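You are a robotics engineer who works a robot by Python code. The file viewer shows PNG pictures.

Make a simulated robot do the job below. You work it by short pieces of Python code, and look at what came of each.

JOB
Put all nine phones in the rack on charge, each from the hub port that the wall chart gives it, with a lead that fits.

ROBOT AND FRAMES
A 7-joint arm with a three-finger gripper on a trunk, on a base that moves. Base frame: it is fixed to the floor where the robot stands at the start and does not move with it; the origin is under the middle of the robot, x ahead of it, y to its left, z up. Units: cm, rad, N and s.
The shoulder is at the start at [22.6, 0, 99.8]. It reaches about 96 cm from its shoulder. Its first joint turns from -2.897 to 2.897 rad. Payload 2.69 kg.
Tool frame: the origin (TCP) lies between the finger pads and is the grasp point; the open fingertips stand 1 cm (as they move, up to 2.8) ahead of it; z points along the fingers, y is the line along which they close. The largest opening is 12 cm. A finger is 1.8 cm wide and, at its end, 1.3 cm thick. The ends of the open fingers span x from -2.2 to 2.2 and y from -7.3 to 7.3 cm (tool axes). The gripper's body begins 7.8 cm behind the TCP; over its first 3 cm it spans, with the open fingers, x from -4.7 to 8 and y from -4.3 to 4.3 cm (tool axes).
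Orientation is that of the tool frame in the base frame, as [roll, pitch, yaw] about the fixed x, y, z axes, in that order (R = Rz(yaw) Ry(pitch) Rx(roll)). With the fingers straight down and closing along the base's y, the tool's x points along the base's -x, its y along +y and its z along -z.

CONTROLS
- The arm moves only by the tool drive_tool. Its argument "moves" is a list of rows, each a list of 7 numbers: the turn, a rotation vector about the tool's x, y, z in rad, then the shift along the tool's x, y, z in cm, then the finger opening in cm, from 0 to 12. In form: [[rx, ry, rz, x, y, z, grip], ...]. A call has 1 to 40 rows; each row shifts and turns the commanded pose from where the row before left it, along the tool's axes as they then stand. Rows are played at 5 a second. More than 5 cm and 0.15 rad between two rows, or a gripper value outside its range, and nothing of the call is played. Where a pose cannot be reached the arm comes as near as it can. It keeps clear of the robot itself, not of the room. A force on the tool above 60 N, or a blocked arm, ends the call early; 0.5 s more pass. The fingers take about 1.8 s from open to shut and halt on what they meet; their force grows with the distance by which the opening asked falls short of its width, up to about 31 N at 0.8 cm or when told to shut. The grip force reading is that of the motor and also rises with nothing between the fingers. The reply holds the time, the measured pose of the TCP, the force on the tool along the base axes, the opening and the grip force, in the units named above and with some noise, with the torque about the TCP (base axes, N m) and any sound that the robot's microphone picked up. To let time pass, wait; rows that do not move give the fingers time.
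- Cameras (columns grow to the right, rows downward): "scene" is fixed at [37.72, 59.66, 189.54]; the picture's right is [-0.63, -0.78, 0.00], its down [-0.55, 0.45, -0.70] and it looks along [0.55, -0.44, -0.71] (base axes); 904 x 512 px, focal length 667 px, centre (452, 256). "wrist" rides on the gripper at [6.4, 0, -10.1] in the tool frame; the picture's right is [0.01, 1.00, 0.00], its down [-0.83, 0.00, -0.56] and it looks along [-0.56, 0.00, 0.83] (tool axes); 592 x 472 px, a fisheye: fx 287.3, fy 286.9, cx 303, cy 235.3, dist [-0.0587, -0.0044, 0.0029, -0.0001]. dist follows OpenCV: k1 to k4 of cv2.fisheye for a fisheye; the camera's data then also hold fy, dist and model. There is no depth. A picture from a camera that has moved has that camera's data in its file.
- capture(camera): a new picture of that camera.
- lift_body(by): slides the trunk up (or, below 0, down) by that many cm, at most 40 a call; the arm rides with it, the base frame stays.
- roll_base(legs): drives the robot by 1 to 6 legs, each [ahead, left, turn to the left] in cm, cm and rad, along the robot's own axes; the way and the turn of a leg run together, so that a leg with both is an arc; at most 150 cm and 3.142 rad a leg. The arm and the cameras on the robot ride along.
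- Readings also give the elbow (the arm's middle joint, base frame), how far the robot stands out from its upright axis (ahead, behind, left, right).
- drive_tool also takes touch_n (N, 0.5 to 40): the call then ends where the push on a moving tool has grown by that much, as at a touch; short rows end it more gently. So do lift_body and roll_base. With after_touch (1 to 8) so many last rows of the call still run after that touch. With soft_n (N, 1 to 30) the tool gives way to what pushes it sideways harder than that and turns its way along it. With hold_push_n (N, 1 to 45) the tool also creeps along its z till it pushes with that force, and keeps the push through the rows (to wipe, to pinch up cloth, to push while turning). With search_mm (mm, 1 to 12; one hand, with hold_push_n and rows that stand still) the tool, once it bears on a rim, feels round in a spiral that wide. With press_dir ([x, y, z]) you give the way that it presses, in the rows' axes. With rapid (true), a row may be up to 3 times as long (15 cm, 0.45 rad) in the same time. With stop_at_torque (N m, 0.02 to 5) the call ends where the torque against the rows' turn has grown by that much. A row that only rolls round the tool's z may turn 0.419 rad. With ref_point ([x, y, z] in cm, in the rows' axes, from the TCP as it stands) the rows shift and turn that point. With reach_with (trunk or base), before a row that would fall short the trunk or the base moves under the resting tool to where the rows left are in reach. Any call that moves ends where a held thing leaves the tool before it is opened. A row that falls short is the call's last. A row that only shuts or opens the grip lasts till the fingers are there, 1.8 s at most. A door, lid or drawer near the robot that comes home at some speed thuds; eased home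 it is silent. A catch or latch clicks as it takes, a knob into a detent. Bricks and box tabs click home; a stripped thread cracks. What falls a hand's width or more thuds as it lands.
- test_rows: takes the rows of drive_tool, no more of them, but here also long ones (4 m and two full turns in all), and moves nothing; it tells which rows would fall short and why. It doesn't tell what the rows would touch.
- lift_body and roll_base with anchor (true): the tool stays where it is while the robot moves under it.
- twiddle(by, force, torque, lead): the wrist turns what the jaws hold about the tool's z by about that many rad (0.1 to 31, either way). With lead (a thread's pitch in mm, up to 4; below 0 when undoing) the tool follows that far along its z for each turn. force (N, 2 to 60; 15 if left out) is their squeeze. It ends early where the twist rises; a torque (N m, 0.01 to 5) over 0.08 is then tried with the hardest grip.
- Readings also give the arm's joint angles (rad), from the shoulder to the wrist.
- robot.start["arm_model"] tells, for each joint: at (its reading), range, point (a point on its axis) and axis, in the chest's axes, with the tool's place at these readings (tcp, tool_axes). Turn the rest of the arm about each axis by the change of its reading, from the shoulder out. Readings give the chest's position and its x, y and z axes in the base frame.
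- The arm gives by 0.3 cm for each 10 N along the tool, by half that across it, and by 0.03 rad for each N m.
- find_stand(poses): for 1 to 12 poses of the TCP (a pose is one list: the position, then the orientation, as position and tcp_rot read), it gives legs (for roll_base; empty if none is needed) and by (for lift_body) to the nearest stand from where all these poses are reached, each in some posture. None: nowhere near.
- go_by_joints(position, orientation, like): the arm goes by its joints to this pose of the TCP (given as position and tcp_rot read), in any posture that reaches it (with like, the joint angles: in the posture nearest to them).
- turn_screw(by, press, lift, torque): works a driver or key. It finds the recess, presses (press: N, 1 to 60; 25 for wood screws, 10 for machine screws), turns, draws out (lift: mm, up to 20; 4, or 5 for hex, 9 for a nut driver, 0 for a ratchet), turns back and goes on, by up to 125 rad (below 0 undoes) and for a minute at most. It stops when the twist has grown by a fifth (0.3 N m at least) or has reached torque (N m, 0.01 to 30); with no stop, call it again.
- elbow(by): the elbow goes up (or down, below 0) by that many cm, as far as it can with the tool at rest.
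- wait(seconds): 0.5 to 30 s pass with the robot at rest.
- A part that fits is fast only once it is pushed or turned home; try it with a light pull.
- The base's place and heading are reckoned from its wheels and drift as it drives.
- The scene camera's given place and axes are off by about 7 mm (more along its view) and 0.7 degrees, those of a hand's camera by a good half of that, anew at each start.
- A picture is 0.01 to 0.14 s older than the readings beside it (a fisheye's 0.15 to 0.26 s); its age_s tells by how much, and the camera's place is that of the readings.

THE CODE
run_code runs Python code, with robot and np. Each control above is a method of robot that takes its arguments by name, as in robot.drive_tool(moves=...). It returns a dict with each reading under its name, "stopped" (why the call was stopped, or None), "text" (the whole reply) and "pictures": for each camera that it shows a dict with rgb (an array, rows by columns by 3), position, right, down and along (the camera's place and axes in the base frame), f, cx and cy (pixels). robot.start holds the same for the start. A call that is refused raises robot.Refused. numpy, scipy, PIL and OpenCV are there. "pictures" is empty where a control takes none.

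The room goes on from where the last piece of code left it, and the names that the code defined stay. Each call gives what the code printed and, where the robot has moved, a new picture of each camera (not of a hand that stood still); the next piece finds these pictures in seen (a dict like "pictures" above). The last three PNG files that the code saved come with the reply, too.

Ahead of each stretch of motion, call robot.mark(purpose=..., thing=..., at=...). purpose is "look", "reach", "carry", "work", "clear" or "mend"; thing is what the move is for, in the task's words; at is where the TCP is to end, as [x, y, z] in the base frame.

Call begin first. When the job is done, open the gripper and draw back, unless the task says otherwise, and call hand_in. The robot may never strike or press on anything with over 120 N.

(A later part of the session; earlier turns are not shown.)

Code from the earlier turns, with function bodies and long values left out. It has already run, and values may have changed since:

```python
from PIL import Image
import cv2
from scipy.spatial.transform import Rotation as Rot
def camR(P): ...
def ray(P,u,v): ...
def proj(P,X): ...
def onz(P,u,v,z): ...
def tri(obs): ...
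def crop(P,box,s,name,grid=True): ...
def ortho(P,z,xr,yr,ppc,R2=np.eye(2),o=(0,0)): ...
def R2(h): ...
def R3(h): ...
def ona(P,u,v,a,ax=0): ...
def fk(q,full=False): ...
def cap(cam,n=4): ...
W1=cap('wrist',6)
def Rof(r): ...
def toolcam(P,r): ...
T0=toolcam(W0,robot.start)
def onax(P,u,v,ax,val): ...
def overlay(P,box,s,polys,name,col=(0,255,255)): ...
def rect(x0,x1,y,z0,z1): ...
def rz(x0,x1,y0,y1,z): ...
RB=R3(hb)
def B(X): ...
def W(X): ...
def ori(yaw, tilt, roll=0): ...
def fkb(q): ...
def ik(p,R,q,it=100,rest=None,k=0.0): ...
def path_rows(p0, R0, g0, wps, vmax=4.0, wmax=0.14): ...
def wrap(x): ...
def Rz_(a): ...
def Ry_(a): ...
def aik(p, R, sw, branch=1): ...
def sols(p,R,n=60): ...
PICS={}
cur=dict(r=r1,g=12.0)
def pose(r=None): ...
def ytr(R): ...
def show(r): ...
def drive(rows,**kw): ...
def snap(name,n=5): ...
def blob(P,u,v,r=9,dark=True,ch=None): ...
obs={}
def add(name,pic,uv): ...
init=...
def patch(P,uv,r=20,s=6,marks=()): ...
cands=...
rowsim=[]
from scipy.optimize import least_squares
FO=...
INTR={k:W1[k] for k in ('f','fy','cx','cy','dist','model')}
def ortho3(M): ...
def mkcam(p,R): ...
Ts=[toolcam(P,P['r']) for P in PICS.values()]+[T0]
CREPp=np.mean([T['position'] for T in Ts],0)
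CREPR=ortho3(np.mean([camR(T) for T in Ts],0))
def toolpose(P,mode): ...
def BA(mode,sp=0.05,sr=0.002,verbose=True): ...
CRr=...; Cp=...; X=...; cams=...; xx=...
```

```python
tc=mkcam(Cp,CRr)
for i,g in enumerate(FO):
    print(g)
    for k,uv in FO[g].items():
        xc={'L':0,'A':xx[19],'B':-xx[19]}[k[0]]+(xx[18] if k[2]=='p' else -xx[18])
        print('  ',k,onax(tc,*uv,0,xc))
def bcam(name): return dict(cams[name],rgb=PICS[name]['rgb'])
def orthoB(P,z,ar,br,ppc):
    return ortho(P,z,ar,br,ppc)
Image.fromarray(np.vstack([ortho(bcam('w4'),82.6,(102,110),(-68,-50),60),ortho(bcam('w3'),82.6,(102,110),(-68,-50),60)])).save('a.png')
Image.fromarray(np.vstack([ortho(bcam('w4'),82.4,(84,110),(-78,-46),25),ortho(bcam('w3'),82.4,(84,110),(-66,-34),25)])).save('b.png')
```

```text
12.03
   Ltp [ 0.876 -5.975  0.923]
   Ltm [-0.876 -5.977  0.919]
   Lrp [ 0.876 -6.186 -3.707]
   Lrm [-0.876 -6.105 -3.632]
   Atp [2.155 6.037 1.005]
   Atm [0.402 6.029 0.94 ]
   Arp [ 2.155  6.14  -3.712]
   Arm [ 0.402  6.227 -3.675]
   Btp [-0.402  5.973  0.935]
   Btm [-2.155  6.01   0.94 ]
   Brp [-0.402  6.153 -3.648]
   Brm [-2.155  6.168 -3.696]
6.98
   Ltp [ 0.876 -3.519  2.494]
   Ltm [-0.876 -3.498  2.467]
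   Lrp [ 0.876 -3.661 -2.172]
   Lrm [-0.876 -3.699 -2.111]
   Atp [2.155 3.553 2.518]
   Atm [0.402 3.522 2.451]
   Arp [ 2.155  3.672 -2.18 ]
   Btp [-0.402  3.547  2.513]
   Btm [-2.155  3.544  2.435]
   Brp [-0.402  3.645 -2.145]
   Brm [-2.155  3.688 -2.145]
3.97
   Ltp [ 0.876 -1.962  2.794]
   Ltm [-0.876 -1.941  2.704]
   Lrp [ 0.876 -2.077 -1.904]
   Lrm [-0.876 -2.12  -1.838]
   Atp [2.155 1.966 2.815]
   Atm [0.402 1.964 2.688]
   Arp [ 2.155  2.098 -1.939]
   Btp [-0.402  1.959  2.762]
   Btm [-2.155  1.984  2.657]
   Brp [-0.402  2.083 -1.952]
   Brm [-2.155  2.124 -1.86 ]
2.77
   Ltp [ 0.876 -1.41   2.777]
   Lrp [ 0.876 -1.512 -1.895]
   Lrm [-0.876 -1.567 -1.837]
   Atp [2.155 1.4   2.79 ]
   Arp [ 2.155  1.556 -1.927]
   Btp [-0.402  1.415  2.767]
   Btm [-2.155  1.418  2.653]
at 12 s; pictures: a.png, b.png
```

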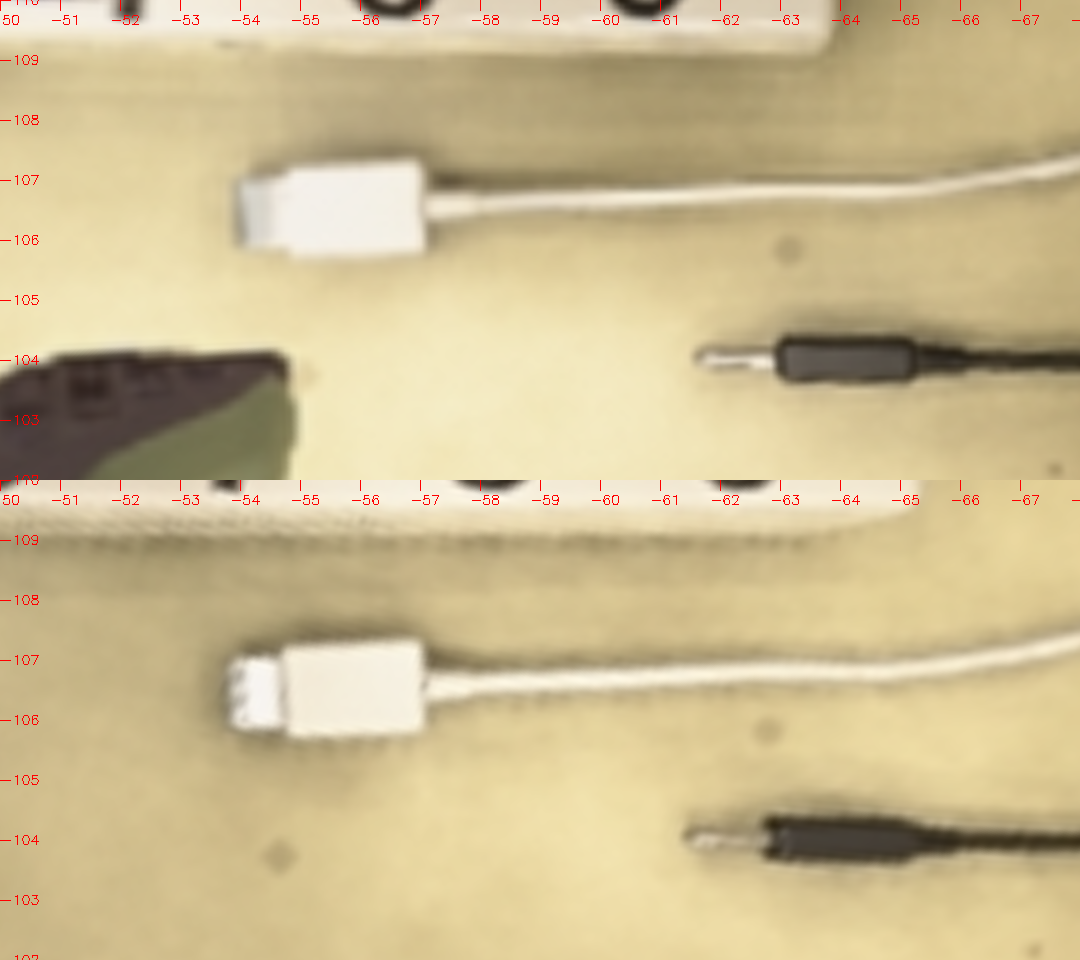

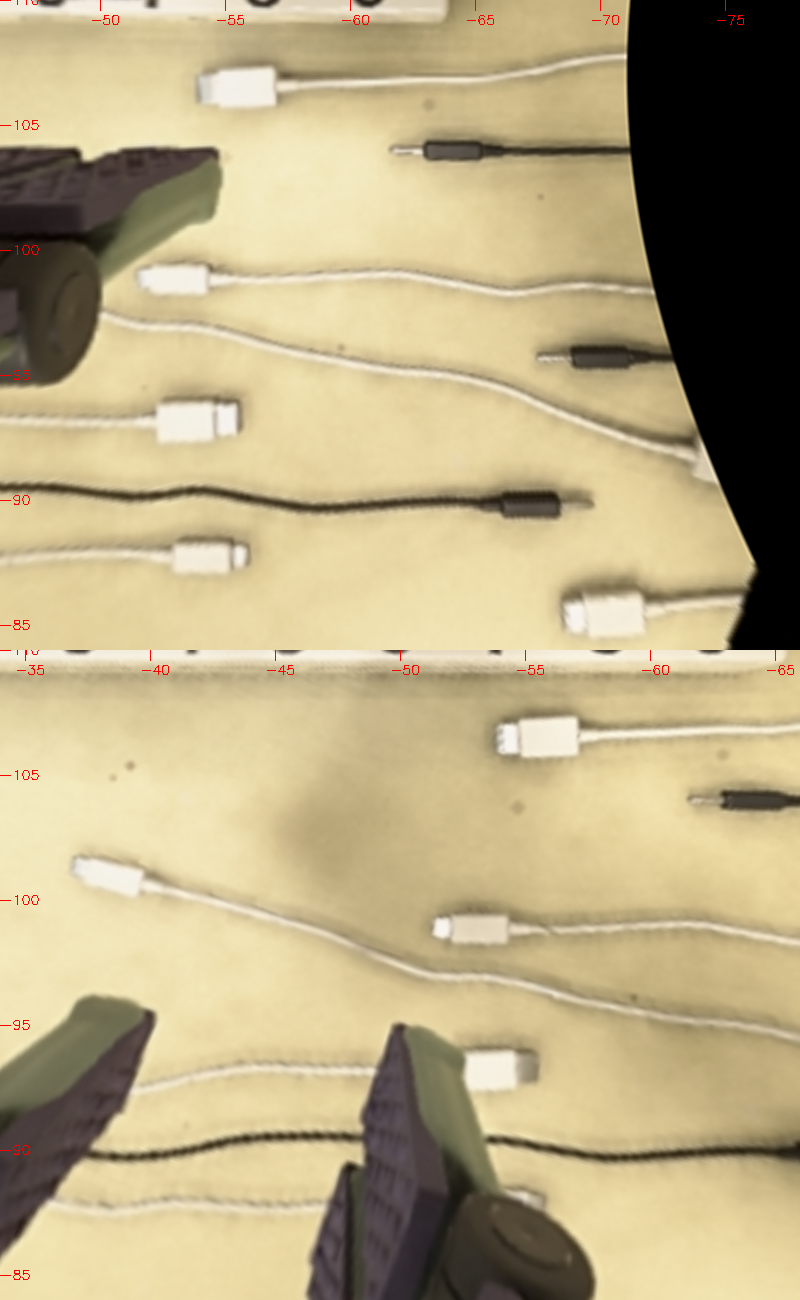

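```python
import inspect
def BA(mode='mix',sp=0.04,sr=0.002,verbose=True,zprior=0.08):
    pics=sorted({p for d in obs.values() for p in d}); TP={p:toolpose(PICS[p],mode) for p in pics}
    names=[n for n in obs if not n.startswith('hub') and len(obs[n])>1]
    X0=[B(tri([(PICS[p],*uv) for p,uv in obs[n].items()])[0]) for n in names]
    gs=list(FO)
    x0=np.r_[np.zeros(6),113.3,-30.7,85.8,0,-3.8,0,[1,2.5,2.8,2.8],4.6,0,0.9,1.3,np.zeros(6*len(pics)),np.ravel(X0)]
    def unpack(x):
        Cp=CREPp+x[:3];CRr=Rot.from_rotvec(x[3:6]).as_matrix()@CREPR
        cams={};tps={}
        for i,p in enumerate(pics):
            d=x[20+6*i:26+6*i];tp=TP[p][0]+d[:3];tR=Rot.from_rotvec(d[3:]).as_matrix()@TP[p][1];tps[p]=(tp,tR)
            cams[p]=mkcam(tp+tR@Cp,tR@CRr)
        X={n:x[20+6*len(pics)+3*i:23+6*len(pics)+3*i] for i,n in enumerate(names)}
        for k in range(1,10): X['hub%d'%k]=x[6:9]+(k-1)*x[9:12]
        return Cp,CRr,cams,X,tps
    def res(x,det=False):
        Cp,CRr,cams,X,_=unpack(x);out=[];fr=[]
        for n,d in obs.items():
            if n in X:
                for p,uv in d.items(): out+=list((proj(cams[p],X[n])-uv)/(0.15 if n.startswith('hub') else 0.5))
        tc=mkcam(Cp,CRr)
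        for i,g in enumerate(gs):
            for k,uv in FO[g].items():
                xc={'L':0,'A':x[19],'B':-x[19]}[k[0]]+(x[18] if k[2]=='p' else -x[18])
                y=(g/2+(x[17] if k[1]=='r' else 0))*(-1 if k[0]=='L' else 1); z=x[12+i]-(x[16] if k[1]=='r' else 0)
                fr+=list((proj(tc,[xc,y,z])-uv)/0.7)
        pr=[*(x[:3]/0.4),*(x[3:6]/0.008),x[11]/0.003,(x[12]-1)/zprior,(x[14]-2.8)/zprior,x[17]/0.3,(x[18]-.9)/0.05,(x[19]-1.3)/0.05]
        pp=list(x[20:20+6*len(pics)]/np.tile([sp]*3+[sr]*3,len(pics)))
        if det: return out,fr,pr,pp
        return np.r_[out,fr,pr,pp]
    s=least_squares(res,x0,loss='soft_l1',f_scale=2); x=s.x
    if verbose:
        print(mode,[round(float(np.sum(np.square(v))),1) for v in res(x,True)],[len(v) for v in res(x,True)],'cam',CREPp+x[:3],x[3:6],'hub',x[6:12],'fing',x[12:20])
        print(x[20:20+6*len(pics)].reshape(-1,6))
    return unpack(x),x
_tp=toolpose
def toolpose(P,mode='mix'):
    if mode!='mix': return _tp(P,mode)
    a,b=_tp(P,'tcp'),_tp(P,'fk')
    return (a[0]+b[0])/2, ortho3(a[1]+b[1])
(Cp,CRr,cams,X,tps),xx=BA()
print({k:v for k,v in X.items() if not k.startswith('hub')})
HUB={k:X['hub%d'%k] for k in range(1,10)}
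# phones from w2 and w4
crop(PICS['w2'],(500,80,592,360),5,'a.png')
keys={'hub1 R':((113,-33,87.5),ori(-90,-70)),'hub9 R':((113,-63.5,87.5),ori(-90,-70)),'ph9 R':((123.4,-63.5,98),ori(-90,-55)),'ph2 R':((123.4,-37,98),ori(-90,-65)),'hub9 L':((113,-58.5,87.5),ori(90,-70)),'hub1 L':((113,-28.5,87.5),ori(90,-70)),'ph9 L':((123.4,-59,98),ori(90,-70)),'ph1 L':((123.4,-29,98),ori(90,-75)),'ph5 F':((121,-46,98),ori(180,-70)),'ph5 FR':((121,-46,98),ori(-150,-70))}
for k,(p,R) in keys.items():
    ss=sols(p,R,40); print(k,len(ss))
    for sg in (-1,1):
        s=[q for q in ss if q[5]>0 and q[2]*sg>0 and fkb(q)[2][3][2]>95]
        s.sort(key=lambda q:-fkb(q)[2][3][2])
        for q in s[:1]+s[-1:]: print('   ',sg,q,fkb(q)[2][3])
```

```text
mix [9.4, 65.1, 5.2, 1.4] [86, 82, 12, 24] cam [ 6.351  0.124 -9.492] [-0.001 -0.003 -0.003] hub [113.059 -30.786  85.307  -0.005  -3.787   0.   ] fing [0.994 2.498 2.784 2.777 4.601 0.158 0.876 1.283]
[[ 0.004 -0.012  0.004 -0.     0.     0.   ]
 [-0.003  0.022  0.002 -0.     0.     0.001]
 [ 0.011 -0.012  0.006 -0.001 -0.    -0.   ]
 [-0.011  0.002 -0.012  0.    -0.    -0.001]]
{'speck1': array([105.369, -39.026,  81.831]), 'speck1b': array([104.873, -38.318,  81.83 ]), 'speck2': array([103.651, -54.829,  81.677]), 'tab1': array([110.97 , -25.762,  82.074]), 'tab2': array([113.446, -25.828,  81.904]), 'bar2': array([103.99 , -64.076,  82.203]), 'bar7': array([ 89.816, -67.121,  82.252]), 'A7': array([ 89.89 , -29.646,  82.263])}
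hub1 R 23
hub9 R 7
ph9 R 5
    -1 [ 0.51   1.648 -1.301  0.736 -0.719  1.943 -1.535] [ 90.767 -69.362 103.508]
    -1 [ 0.51   1.648 -1.301  0.736 -0.719  1.943 -1.535] [ 90.767 -69.362 103.508]
ph2 R 20
    -1 [ 0.561  1.773 -1.58   1.492 -0.272  1.195 -1.377] [ 89.127 -69.883 106.982]
    -1 [ 0.549  1.615 -1.409  1.492 -0.497  1.254 -1.221] [ 89.77  -70.242 101.942]
hub9 L 15
    -1 [ 0.193  2.142 -2.139  2.019 -1.762  1.968  2.677] [ 94.929 -58.591 117.654]
    -1 [ 0.218  2.108 -2.101  2.019 -1.791  2.007  2.668] [ 94.924 -59.523 116.672]
hub1 L 9
    -1 [-0.722  2.157 -2.482  1.574 -1.168  2.007  2.809] [ 99.497 -31.875 117.374]
    -1 [-0.721  2.157 -2.481  1.574 -1.168  2.007  2.809] [ 99.504 -31.884 117.367]
    1 [-1.611  2.164  2.501  1.575 -0.472  1.462  2.31 ] [ 85.234 -13.55  117.561]
    1 [-1.611  2.164  2.501  1.575 -0.472  1.462  2.31 ] [ 85.234 -13.55  117.561]
ph9 L 20
    -1 [ 0.129  2.164 -2.04   1.619 -1.853  2.     2.26 ] [ 95.671 -56.425 118.589]
    -1 [ 0.134  2.157 -2.029  1.619 -1.863  2.007  2.257] [ 95.707 -56.611 118.38 ]
    1 [-1.393  1.799  1.63   1.62   0.175  0.873  1.359] [ 94.124 -15.709 107.729]
    1 [-1.393  1.799  1.63   1.62   0.175  0.873  1.359] [ 94.124 -15.709 107.729]
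ph1 L 8
    1 [-1.43   2.1    2.442  1.143 -0.589  1.673  2.021] [ 90.574 -16.166 115.606]
    1 [-1.43   2.1    2.442  1.143 -0.589  1.673  2.021] [ 90.574 -16.166 115.606]
ph5 F 23
    -1 [ 0.932  1.809 -1.435  2.455 -2.536  1.017  1.469] [ 77.096 -74.745 108.725]
    -1 [ 0.853  1.428 -1.298  2.455 -2.525  1.243  1.117] [ 79.84  -74.911  95.587]
    1 [-1.623  2.145  1.545  2.455  2.52   1.159 -1.889] [ 85.62  -15.099 119.401]
    1 [-1.623  2.145  1.545  2.455  2.52   1.159 -1.889] [ 85.62  -15.099 119.401]
ph5 FR 24
    -1 [ 1.11   2.133 -1.648  2.258  2.128  0.05   3.002] [ 71.134 -71.349 118.742]
    -1 [ 1.115  2.068 -1.615  2.258 -2.465  0.034  1.279] [ 70.943 -72.466 116.821]
    1 [-1.195  2.164  1.665  2.259  2.215  1.764 -2.119] [ 94.591 -24.32  119.636]
    1 [-1.195  2.164  1.665  2.259  2.215  1.764 -2.119] [ 94.591 -24.32  119.636]
at 12 s; pictures: a.png
```

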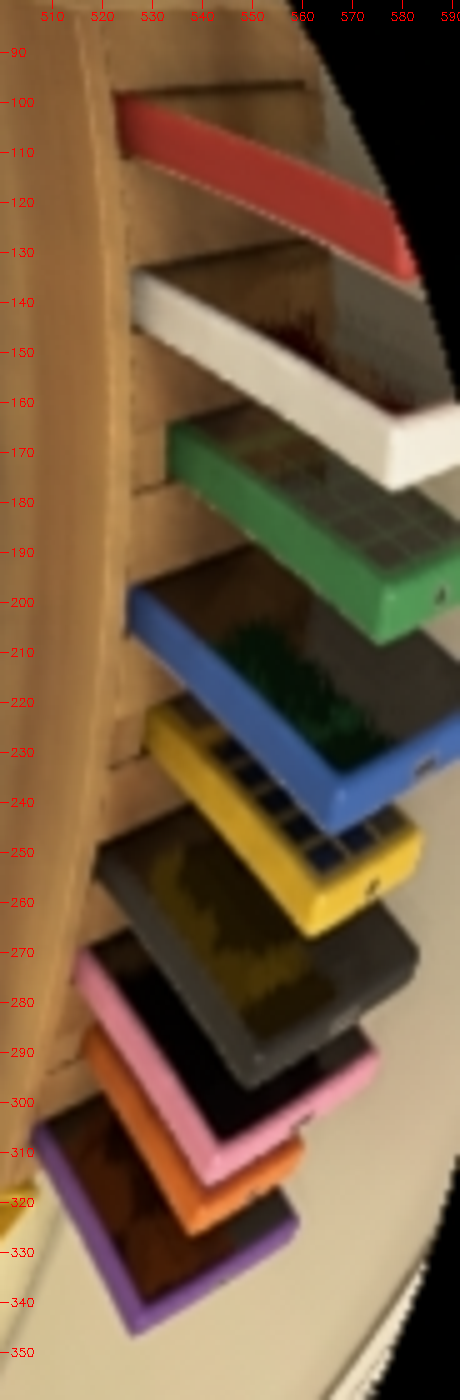

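```python
ph={'green':((588,198.5),(152.3,373.8),(0,0)),'blue':((584.8,232.5),(135,359),None),'yellow':((574.2,257.2),(120.3,330),None),'black':((567.5,284),(99.3,304.7),(318.3,222)),'pink':((560,303.8),(79,266.7),(329.6,211)),'orange':((550.3,317.8),(64.3,215.5),(338.5,201.7))}
PH={}
for n,(a,b,s) in ph.items():
    x,e=tri([(cams['w2'],*a),(cams['w4'],*b)]); PH[n]=x; print(n,x,e)
print('purple',onax(cams['w4'],43.7,166.7,0,122.7))
print('red corner',onax(cams['w2'],581,130,0,119.3),'white corner',onax(cams['w2'],578,170,0,119.3))
print('rack front top', tri([(cams['w2'],515,82),(cams['w1'],292.5,350.5)]))
for n,uv in dict(pinkFR=(110,261),pinkFL=(117,274),pinkBR=(52.5,257),pinkBL=(58,268)).items(): print(n,onz(cams['w4'],*uv,PH['pink'][2]))
for n,uv in dict(oFR=(83,202.5),oFL=(89,221),oBR=(47,207.5),oBL=(52,223)).items(): print(n,onz(cams['w4'],*uv,PH['orange'][2]))
def posture(p,R,qs):
    for q0 in qs:
        q,e1,e2=ik(np.array(p,float),R,q0,80); print('  ',q,round(e1,2),round(e2,3),fkb(q)[2][3])
for k in ('hub1 R','hub9 R'):
    print(k); p,R=keys[k]
    ss=sols(p,R,40); ss.sort(key=lambda q:-fkb(q)[2][3][2])
    for q in ss[::2]: print('   ',q,fkb(q)[2][3])
```

```text
green [122.512 -38.36   97.097] [array([-0.145, -0.049]), array([-0.117,  0.113])]
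blue [122.591 -42.145  97.668] [array([0.021, 0.008]), array([ 0.021, -0.02 ])]
yellow [122.526 -45.96   97.111] [array([-0.05 , -0.019]), array([-0.059,  0.052])]
black [122.417 -49.759  97.673] [array([0.252, 0.108]), array([ 0.367, -0.31 ])]
pink [122.504 -53.488  97.688] [array([-0.058, -0.025]), array([-0.103,  0.081])]
orange [122.548 -57.269  97.065] [array([-0.074, -0.03 ]), array([-0.154,  0.109])]
purple [122.7   -61.05   97.537]
red corner [119.3   -30.909  97.452] white corner [119.3   -34.639  97.229]
rack front top (array([118.712, -28.462,  88.791]), [array([ 0.571, -0.355]), array([-0.463, -0.375])])
pinkFR [118.788 -54.221  97.688]
pinkFL [118.668 -53.176  97.688]
pinkBR [125.681 -54.169  97.688]
pinkBL [125.649 -53.115  97.688]
oFR [119.991 -58.066  97.065]
oFL [119.994 -56.771  97.065]
oBR [124.473 -58.011  97.065]
oBL [124.535 -56.756  97.065]
hub1 R
    [-0.922  2.164  2.206  1.944 -1.608 -2.001  0.343] [ 98.683 -30.802 118.177]
    [-0.926  2.159  2.199  1.944 -1.603 -2.007  0.343] [ 98.722 -30.638 118.026]
    [-0.927  2.158  2.198  1.944 -1.603 -2.007  0.343] [ 98.727 -30.614 118.003]
    [ 0.65   2.007 -2.027  1.944 -2.862 -0.89   1.132] [ 85.33  -69.854 113.598]
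    [ 0.778  1.574 -1.684  1.944  2.745 -0.918  1.707] [ 82.535 -74.211  99.514]
    [ 0.788  1.421 -1.58   1.945 -0.598  0.991 -1.269] [ 82.124 -73.94   94.383]
    [ 0.612  0.808 -1.048  1.945 -1.188  1.491 -0.854] [ 83.719 -63.82   76.17 ]
    [ 0.543  0.734 -0.939  1.945 -1.249  1.573 -0.824] [ 84.316 -61.517  74.457]
    [ 0.377  0.622 -0.705  1.945 -1.351  1.721 -0.782] [ 85.542 -57.119  72.084]
    [ 0.291  0.585 -0.592  1.945 -1.39   1.781 -0.77 ] [ 86.089 -55.262  71.378]
    [ 0.129  0.539 -0.388  1.945 -1.453  1.878 -0.755] [ 87.015 -52.22   70.552]
    [-0.12   0.509 -0.085  1.945  1.605 -2.005  2.397] [ 88.31  -48.177  70.052]
hub9 R
    [ 0.687  1.976 -2.401  1.223 -2.862 -1.694  0.946] [ 83.796 -71.508 111.563]
    [ 0.901  1.523 -1.619  1.223  2.749 -1.723  1.448] [ 78.338 -75.545  97.88 ]
    [ 0.901  1.458 -1.526  1.223  2.666 -1.75   1.508] [ 78.308 -75.385  95.869]
    [ 0.782  1.116 -0.968  1.224  2.226 -1.983  1.797] [ 81.062 -71.753  85.755]
at 12 s; pictures: none, as the robot has not moved
```

```python
tc=mkcam(Cp,CRr)
print('hub front top',onz(cams['w4'],276.8,100,85.3),onz(cams['w4'],276.5,170,85.3),'rear',onz(cams['w4'],206.5,100,85.3),'right end',onz(cams['w4'],240,71.5,85.3))
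print('hub left end',onz(cams['w2'],445,76,85.3))
for uv in [(241,191),(241,198),(232,215),(222,236)]: print([onax(tc,*uv,0,x) for x in (0.0,0.5,0.9)])
for uv in [(197,252),(198,262)]: print('knuckle',onax(tc,*uv,0,0.9))
def plugimg(cam,c,yaw,z,ppc=100,L=(-3.2,2.0),Wd=1.5,name=None,lines=True,wid=1.6,ln=2.2):
    # top view round a plug whose shoulder is at c and which points along yaw; picture up = plug's direction
    a=ortho(cam,z,L,(-Wd,Wd),ppc,R2(np.radians(yaw)),c[:2])
    if lines:
        f=lambda u,v:(int(round((Wd-v)*ppc)),int(round((L[1]-u)*ppc)))
        cv2.rectangle(a,f(0,wid/2),f(-ln,-wid/2),(0,200,0),1)
    if name: Image.fromarray(a).save(name)
    return a
Image.fromarray(np.hstack([plugimg(bcam(n),(106.48,-54.78),92.5,82.62) for n in ('w3','w4')])).save('a.png')
for k,(p,R) in {'pivot spot':((104,-36,85.5),ori(-90,-65)),'turn':((100,-42,95),ori(180,-10))}.items():
    posture(p,R,[[0.78,1.8,-1.8,1.9,-0.3,1,-1.5]])
```

```text
hub front top [108.906 -61.045  85.3  ] [109.07 -54.78  85.3 ] rear [114.859 -61.513  85.3  ] right end [111.866 -63.732  85.3  ]
hub left end [111.754 -27.745  85.3  ]
[array([ 0.   , -3.108,  4.144]), array([ 0.5  , -2.854,  3.071]), array([ 0.9  , -2.65 ,  2.212])]
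[array([ 0.   , -2.945,  3.301]), array([ 0.5  , -2.704,  2.294]), array([ 0.9  , -2.511,  1.488])]
[array([ 0.   , -3.042,  1.575]), array([ 0.5  , -2.793,  0.704]), array([ 0.9  , -2.594,  0.007])]
[array([ 0.   , -3.107, -0.132]), array([ 0.5  , -2.852, -0.868]), array([ 0.9  , -2.649, -1.458])]
knuckle [ 0.9   -3.308 -2.404]
knuckle [ 0.9   -3.115 -2.918]
   [ 1.003  1.751 -1.792  2.201 -0.318  0.856 -1.575] 0.0 0.0 [ 74.614 -75.915 105.456]
   [ 1.048  2.164 -1.081  2.404 -0.978  1.318  0.969] 0.0 0.0 [ 72.615 -69.487 121.282]
at 12 s; pictures: a.png
```

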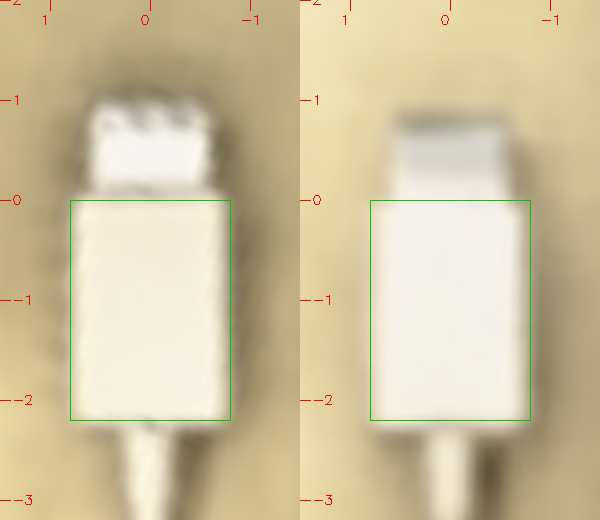

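```python
def est(r=None):
    r=r or cur['r']; a=pose(r); b=fkb(r['joint angles'])[:2]
    dz=r['chest position'][2]-99.8
    bp=b[0]+np.array([0,0,dz if abs(dz)>0.2 else 0])
    return (a[0]+bp)/2, ortho3(a[1]+b[1])
def camof(p,R,rgb=None):
    c=mkcam(p+R@Cp,R@CRr); c['rgb']=rgb; return c
def look(name,n=5):
    P=snap(name,n); p,R=est(); P['cam']=camof(p,R,P['rgb']); P['pose']=(p,R); P['tc']=dict(mkcam(Cp,CRr),rgb=P['rgb']); return P
def go(wps,start=None,vmax=4.0,wmax=0.14,gstep=False,**kw):
    p0,R0=start or est()
    rows,poses=path_rows(p0,R0,cur['g'],wps,vmax,wmax)
    assert len(rows)<=40,len(rows)
    return drive(rows,**kw)
def mark(purpose,thing,p): robot.mark(purpose=purpose,thing=thing,at=[round(float(x),1) for x in W(p)])
Rg=ori(92.5,0)
mark('reach','USB plug of the first white lead',(106.5,-57.03,84.6))
go([((106.48,-57.03,88.6),Rg,2.2)],start=tps['w4'])
P=look('w5'); print(P['pose'][0],ytr(P['pose'][1]))
plugimg(P['cam'],(106.48,-54.78),92.5,82.62,name='a.png',Wd=3)
```

```text
t 12.9 p [106.495 -57.047  88.24 ] ytr [92.631  0.172 -0.206] F [-0.957  0.542  0.1  ] T [-0.048  0.016 -0.01 ] open 2.24 0.1 
  q [0.998, 1.871, -1.407, 2.086, -1.23, 1.559, 2.126] elbow [ 74.653 -74.58  110.99 ] stop None
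  >> joints allow a turn about the tool's z of: [0.873, -5.236]
[106.428 -56.964  88.248] [92.636  0.111 -0.15 ]
at 13 s; pictures: scene, wrist, a.png
```

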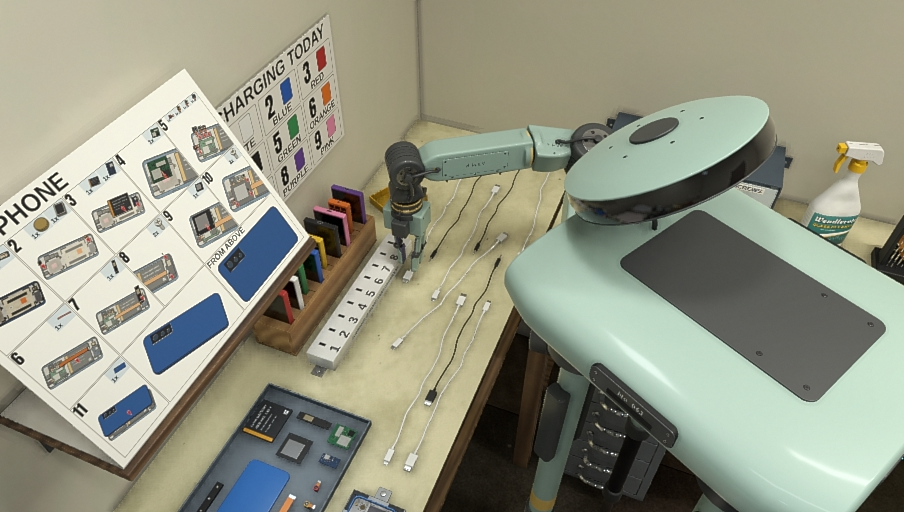

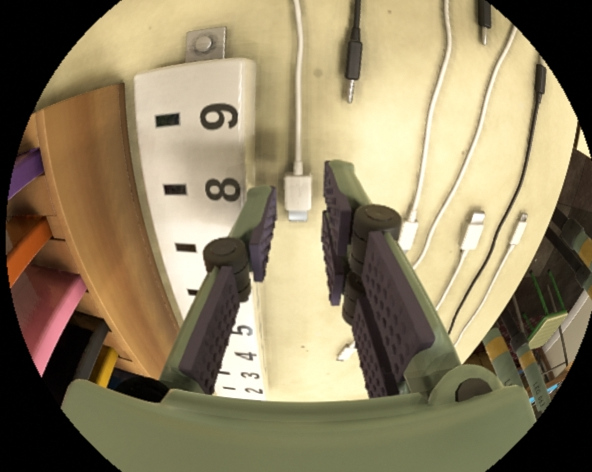

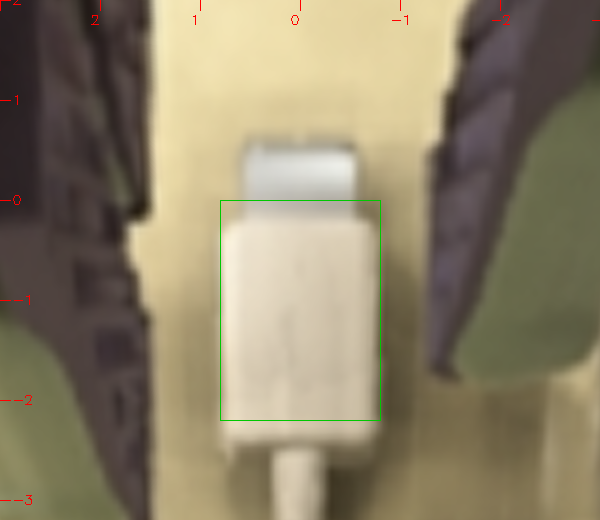

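```python
for k in (9,8,7):
    uv=proj(P['cam'],HUB[k]); b=blob(P,*uv,16); add('hub%d'%k,'w5',b); print(k,uv,b)
add('speck3','w4',blob(PICS['w4'],314,76,7)); add('speck3','w5',blob(P,318.5,72,9)); add('speck3','w3',blob(PICS['w3'],426,41,6))
uv=proj(P['cam'],X['speck1']); add('speck1','w5',blob(P,*uv,4)); print(obs['speck3'],uv,obs['speck1'])
(Cp,CRr,cams,X,tps),xx=BA()
print({k:v for k,v in X.items() if not k.startswith('hub')}); print(tps['w5'][0],ytr(tps['w5'][1]))
HUB={k:X['hub%d'%k] for k in range(1,10)}
a=np.clip((P['rgb']/255)**0.55*255,0,255)
crop(a,(140,100,210,210),10,'a.png')
Image.fromarray(np.vstack([np.hstack([plugimg(bcam(n),(106.48,-54.85),92.5,z) for n in ('w3','w4','w5')]) for z in (82.3,82.6)])).save('b.png')
```

```text
9 [164.42  121.437] [167.178 119.726]
8 [172.55  191.917] [174.957 189.15 ]
7 [183.899 250.469] [185.496 247.292]
{'w4': array([313.456,  75.086]), 'w5': array([317.457,  72.771]), 'w3': array([430.138,  40.454])} [302.264 348.477] {'w1': array([189.3, 281.7]), 'w3': array([211.1, 108.3]), 'w4': array([313.2, 278.8]), 'w5': array([302.297, 346.367])}
mix [12.7, 65.3, 5.2, 26.2] [100, 82, 12, 30] cam [ 6.348  0.127 -9.501] [-0.001 -0.003 -0.003] hub [113.074 -30.782  85.227  -0.006  -3.791  -0.001] fing [0.994 2.5   2.785 2.779 4.605 0.159 0.876 1.283]
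[[ 0.003  0.002 -0.004  0.001  0.001  0.001]
 [-0.007  0.025 -0.01   0.     0.001  0.001]
 [ 0.006 -0.013 -0.022 -0.001  0.    -0.001]
 [-0.017 -0.012 -0.044  0.     0.    -0.001]
 [ 0.016 -0.001  0.184  0.001 -0.001  0.001]]
{'speck1': array([105.374, -39.03 ,  81.753]), 'speck1b': array([104.871, -38.321,  81.753]), 'speck2': array([103.638, -54.855,  81.627]), 'tab1': array([110.967, -25.74 ,  82.015]), 'tab2': array([113.447, -25.807,  81.84 ]), 'bar2': array([103.973, -64.109,  82.167]), 'bar7': array([ 89.776, -67.151,  82.197]), 'A7': array([ 89.865, -29.624,  82.237]), 'speck3': array([105.824, -63.143,  81.756])}
[106.443 -56.966  88.432] [92.667  0.138 -0.225]
at 13 s; pictures: a.png, b.png
```

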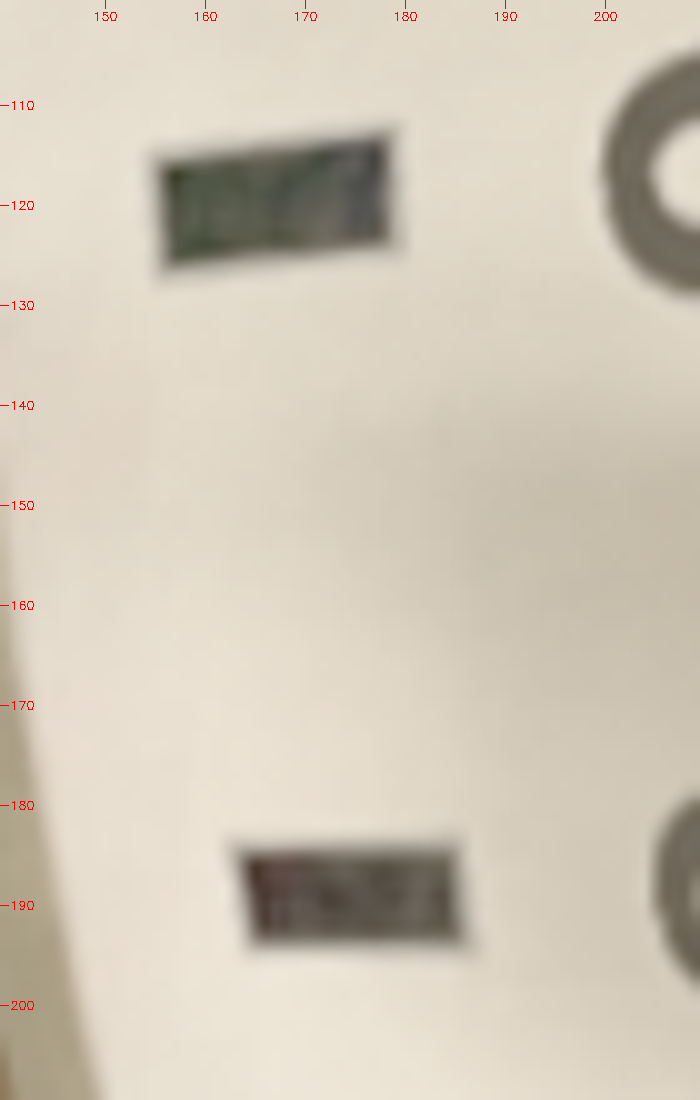

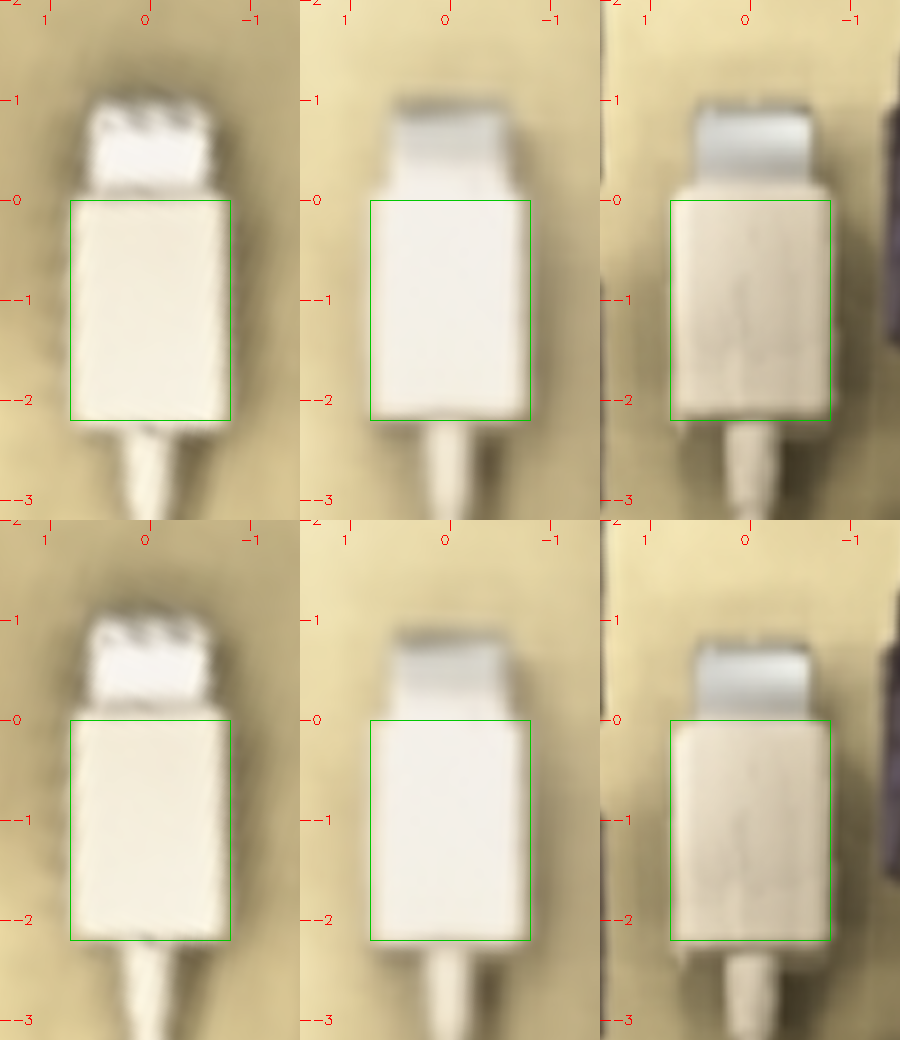

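```python
c=[robot.capture(camera='wrist') for _ in range(3)]
for x in c:
    p_=x['pictures']['wrist']; print(x['text'],B(p_['position']),p_['age_s'],blob(dict(rgb=p_['rgb'].astype(float)),167,120,16),blob(dict(rgb=p_['rgb'].astype(float)),185,247,16))
p_=cur['r']['pictures']
print(p_.keys())
for p_ in list(p_.values())+[seen['wrist']]:
    if 'fy' in p_: print(B(p_['position']),p_['age_s'],blob(dict(rgb=p_['rgb'].astype(float)),167,120,16))
print(B(PICS['w5']['position']),cams['w5']['position'])
for n in PICS: print(n,toolpose(PICS[n],'cam')[0],toolpose(PICS[n],'tcp')[0],toolpose(PICS[n],'fk')[0],tps[n][0],PICS[n]['r']['chest position'])
```

```text
taken [106.8   -63.331  98.63 ] 0.186 [167.169 119.727] [185.494 247.295]
taken [106.8   -63.331  98.63 ] 0.186 [167.169 119.726] [185.494 247.292]
taken [106.8   -63.331  98.63 ] 0.186 [167.171 119.724] [185.521 247.299]
dict_keys([])
[106.8   -63.331  98.63 ] 0.186 [167.17  119.728]
[106.8   -63.331  98.63 ] [106.575 -63.338  97.917]
w1 [ 94.169 -13.406 101.954] [ 94.22  -13.496 101.97 ] [ 94.204 -13.443 101.977] [ 94.215 -13.467 101.97 ] [70.17, -1.36, 99.77]
w2 [ 96.05  -30.176 101.869] [ 96.191 -30.156 101.97 ] [ 96.102 -30.056 101.91 ] [ 96.14  -30.081 101.93 ] [70.29, -1.35, 99.86]
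w3 [ 99.92  -46.888 101.148] [ 99.865 -46.792 101.09 ] [ 99.767 -46.762 101.198] [ 99.822 -46.79  101.122] [70.34, -1.34, 99.79]
w4 [107.051 -57.148  99.371] [107.097 -57.283  99.34 ] [107.049 -57.223  99.344] [107.056 -57.266  99.298] [70.33, -1.34, 99.79]
w5 [106.487 -56.855  88.36 ] [106.495 -57.047  88.24 ] [106.36  -56.882  88.256] [106.443 -56.966  88.432] [70.28, -1.36, 99.9]
at 13 s; pictures: none, as the robot has not moved
```

```python
def est(r=None,P=None):
    r=r or cur['r']; a=pose(r); b=fkb(r['joint angles'])[:2]
    dz=r['chest position'][2]-99.82
    bp=b[0]+np.array([0,0,dz if abs(dz)>0.25 else 0.04])
    P=P or robot.capture(camera='wrist')['pictures']['wrist']
    c=_tp(dict(P,r=r),'cam')
    return (a[0]+bp+c[0])/3, ortho3(a[1]+b[1]+c[1])
def toolpose(P,mode='mix'): return est(P['r'],P)
p0,R0=est(); print(p0,ytr(R0))
r=go([((106.5,-57.08,85.1),Rg,2.2,1.2),((106.5,-57.08,84.2),Rg,2.2,0.09)],touch_n=3)
P=look('w6'); print(P['pose'][0],ytr(P['pose'][1]))
crop(P,(230,130,380,280),6,'a.png')
```

```text
[106.448 -56.928  88.299] [92.624  0.126 -0.158]
t 14.6 p [106.859 -57.034  86.31 ] ytr [92.516  0.172 -0.206] F [-1.117  0.057  0.8  ] T [ 0.015 -0.055 -0.02 ] open 2.19 0.0 
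  q [0.99, 1.84, -1.443, 2.096, -1.276, 1.539, 2.136] elbow [ 75.003 -74.835 109.82 ] stop stopped in row 3: the force on the tool changed by as much as was asked; the commanded pose now lies on the row's line, as far along as the tool got
  >> joints allow a turn about the tool's z of: [0.873, -5.061]
  >> stopped in row 3: the force on the tool changed by as much as was asked; the commanded pose now lies on the row's line, as far along as the tool got
[106.703 -57.025  86.315] [92.556  0.118 -0.27 ]
at 15 s; pictures: scene, wrist, a.png
```

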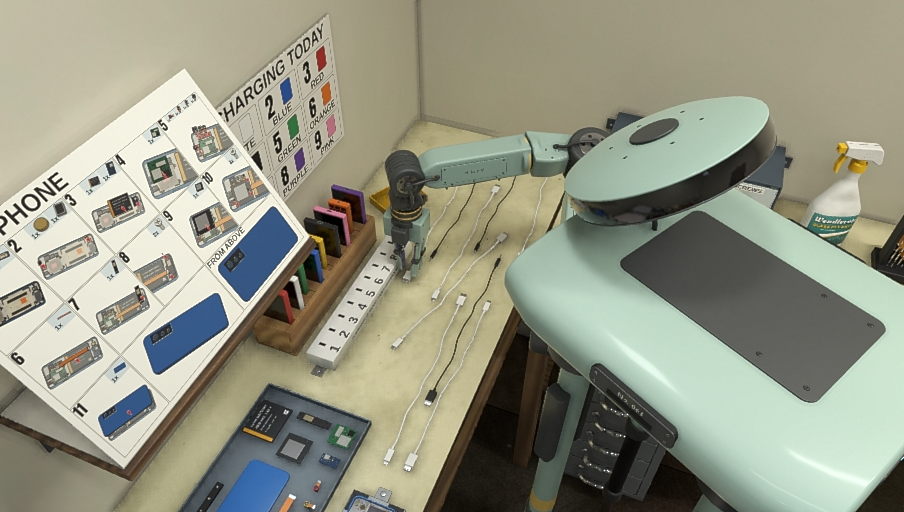

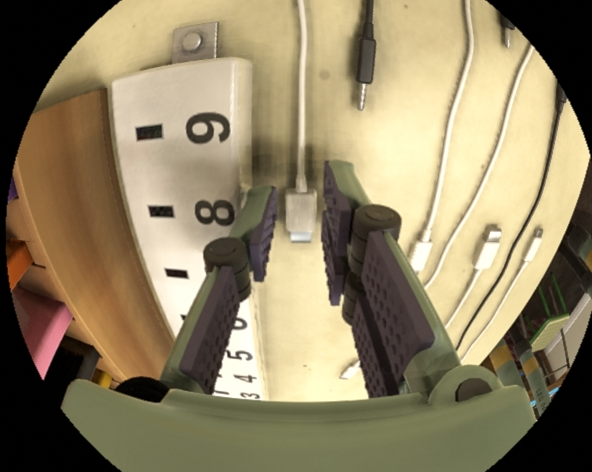

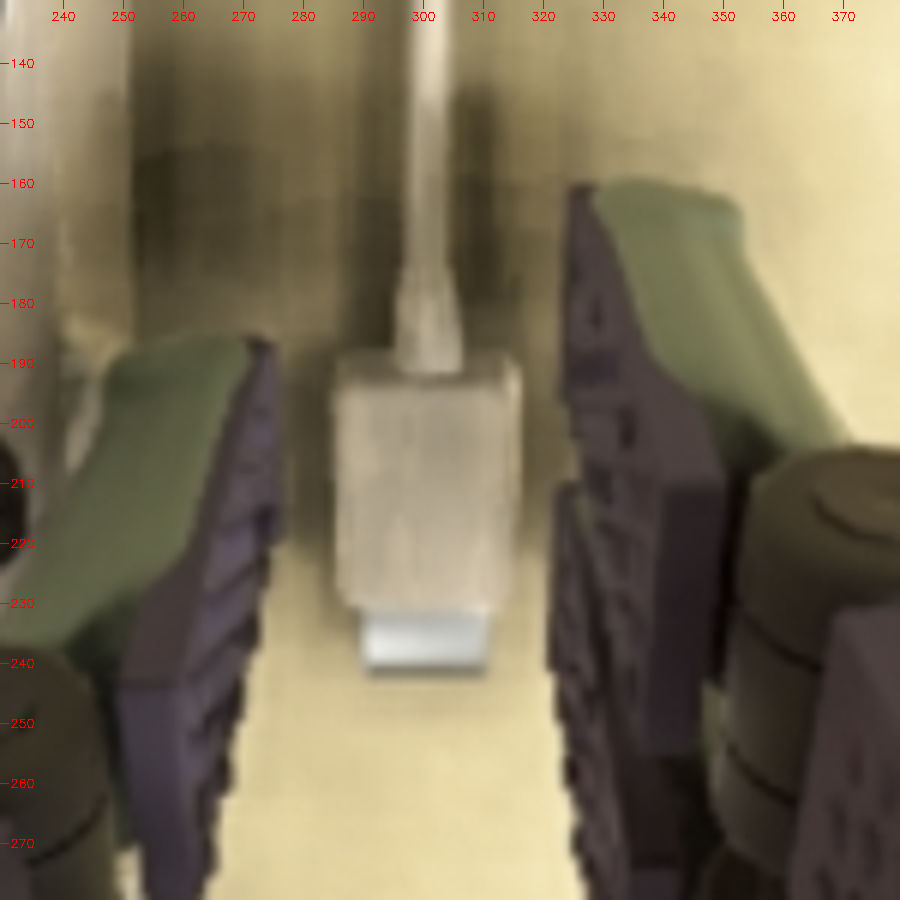

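```python
def locate(P,pts,sp=0.06,sr=0.002,verbose=True):
    # pts: list of (X, uv, sigma); refines P's tool pose
    p0,R0=est(P['r'],P)
    def f(x):
        c=camof(p0+x[:3],Rot.from_rotvec(x[3:]).as_matrix()@R0)
        return np.r_[np.concatenate([(proj(c,Xw)-uv)/s for Xw,uv,s in pts]),x[:3]/sp,x[3:]/sr]
    s=least_squares(f,np.zeros(6),loss='soft_l1',f_scale=2); x=s.x
    p,R=p0+x[:3],Rot.from_rotvec(x[3:]).as_matrix()@R0
    P['pose']=(p,R);P['cam']=camof(p,R,P['rgb'])
    if verbose: print('locate d',x[:3],np.degrees(x[3:]),'px',np.concatenate([proj(P['cam'],Xw)-uv for Xw,uv,s in pts]),'\n  pose',p,ytr(R))
    return p,R
def hubpts(P,ks):
    out=[]
    for k in ks:
        uv=proj(P['cam'],HUB[k]); rad=int(np.linalg.norm(proj(P['cam'],HUB[k]+[0.65,0.3,0])-uv))+6
        out.append((HUB[k],blob(P,*uv,rad),0.25))
    return out
locate(P,hubpts(P,(7,8,9))+[(X['speck3'],blob(P,*proj(P['cam'],X['speck3']),9),0.5)])
print('hub foot',onz(P['cam'],252,150,81.75),onz(P['cam'],252,100,81.75))
print('plug corners',[onz(P['cam'],u,v,82.5) for u,v in [(285.3,193),(315,193),(286.3,230),(313.5,230.5)]])
```

```text
locate d [-0.067  0.003 -0.109] [0.002 0.011 0.061] px [ 0.187  0.013 -0.12  -0.031  0.108  0.015 -0.338 -0.101] 
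  pose [106.636 -57.022  86.206] [92.617  0.121 -0.259]
hub foot [109.175 -59.081  81.75 ] [109.182 -61.728  81.75 ]
plug corners [array([107.37 , -57.046,  82.5  ]), array([105.863, -57.127,  82.5  ]), array([107.266, -54.8  ,  82.5  ]), array([105.776, -54.85 ,  82.5  ])]
at 15 s; pictures: none, as the robot has not moved
```

```python
r=go([((106.45,-57.08,85.7),Rg,2.2,0.3),((106.45,-57.08,84.9),Rg,2.2,0.3),((106.45,-57.08,84.1),Rg,2.2,0.08)],start=P['pose'],touch_n=4)
P=look('w7'); locate(P,hubpts(P,(7,8,9))+[(X['speck3'],blob(P,*proj(P['cam'],X['speck3']),9),0.5)])
crop(P,(230,130,380,280),6,'a.png')
```

```text
t 16.2 p [106.537 -57.277  85.46 ] ytr [92.459 -0.115  0.149] F [-2.661 -1.252  0.7  ] T [-0.006 -0.031  0.01 ] open 2.16 0.0 
  q [0.991, 1.834, -1.464, 2.101, -1.29, 1.532, 2.136] elbow [ 75.146 -75.008 109.52 ] stop stopped in row 5: the force on the tool changed by as much as was asked; the commanded pose now lies on the row's line, as far along as the tool got
  >> joints allow a turn about the tool's z of: [0.873, -5.061]
  >> stopped in row 5: the force on the tool changed by as much as was asked; the commanded pose now lies on the row's line, as far along as the tool got
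locate d [-0.077  0.004 -0.077] [-0.027  0.002  0.124] px [ 0.259 -0.015 -0.097  0.013  0.046  0.017 -0.305 -0.249] 
  pose [106.437 -57.22   85.328] [92.598 -0.099  0.202]
at 16 s; pictures: scene, wrist, a.png
```

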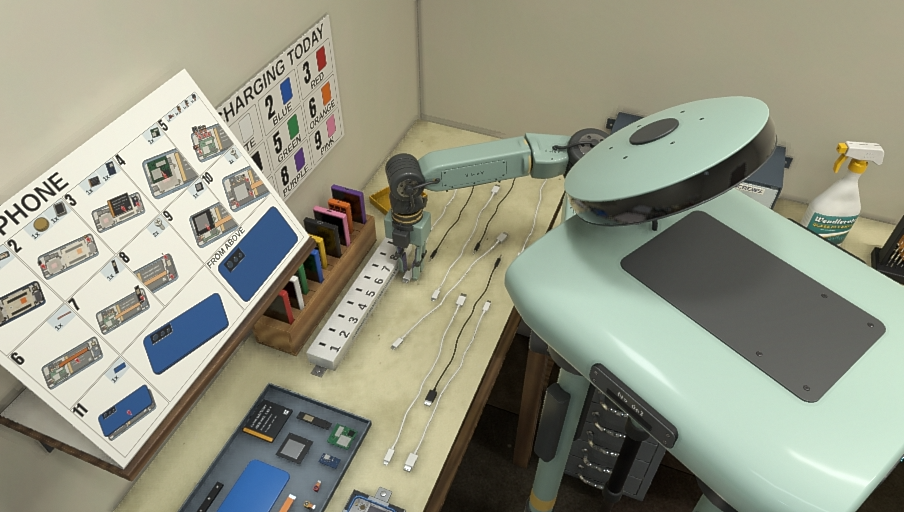

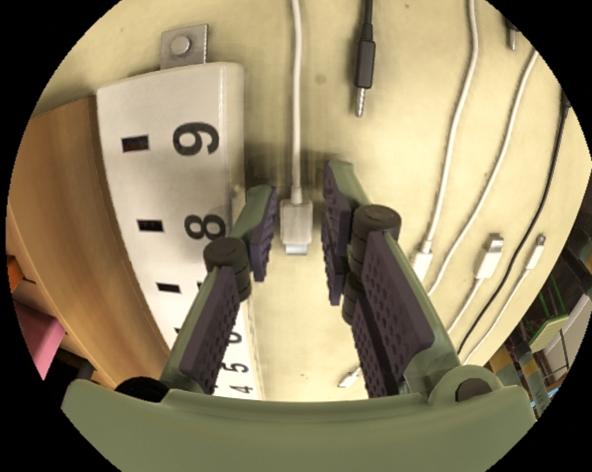

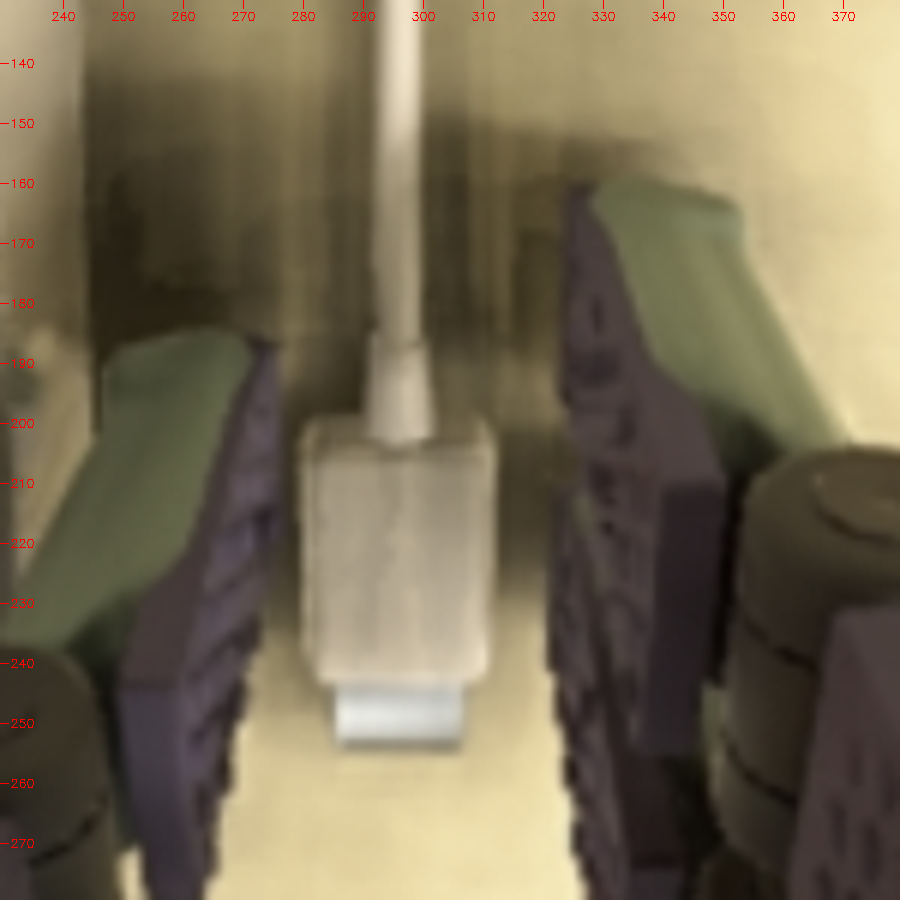

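```python
Rg2=ori(92.5,0,-4)
r=go([((106.27,-57.1,85.1),Rg2,2.2,0.3),((106.27,-57.1,84.1),Rg2,2.2,0.1)],start=P['pose'],touch_n=5,wmax=0.04)
P=look('w8'); locate(P,hubpts(P,(7,8,9))+[(X['speck3'],blob(P,*proj(P['cam'],X['speck3']),9),0.5)])
crop(P,(230,130,380,280),6,'a.png')
```

```text
t 18.1 p [106.419 -57.141  84.95 ] ytr [92.443  0.23  -3.987] F [-0.928 -0.624 -0.5  ] T [-0.003  0.036 -0.01 ] open 2.22 0.1 
  q [1.037, 1.813, -1.45, 2.157, -1.339, 1.473, 2.15] elbow [ 73.237 -75.479 108.87 ] stop stopped in row 7: the force on the tool changed by as much as was asked; the commanded pose now lies on the row's line, as far along as the tool got
  >> joints allow a turn about the tool's z of: [0.873, -5.061]
  >> stopped in row 7: the force on the tool changed by as much as was asked; the commanded pose now lies on the row's line, as far along as the tool got
locate d [ 0.026 -0.017 -0.036] [-0.012 -0.009  0.069] px [ 0.06   0.01   0.041  0.004 -0.017 -0.014 -0.32  -0.134] 
  pose [106.412 -57.05   84.913] [92.548  0.229 -4.05 ]
at 18 s; pictures: scene, wrist, a.png
```

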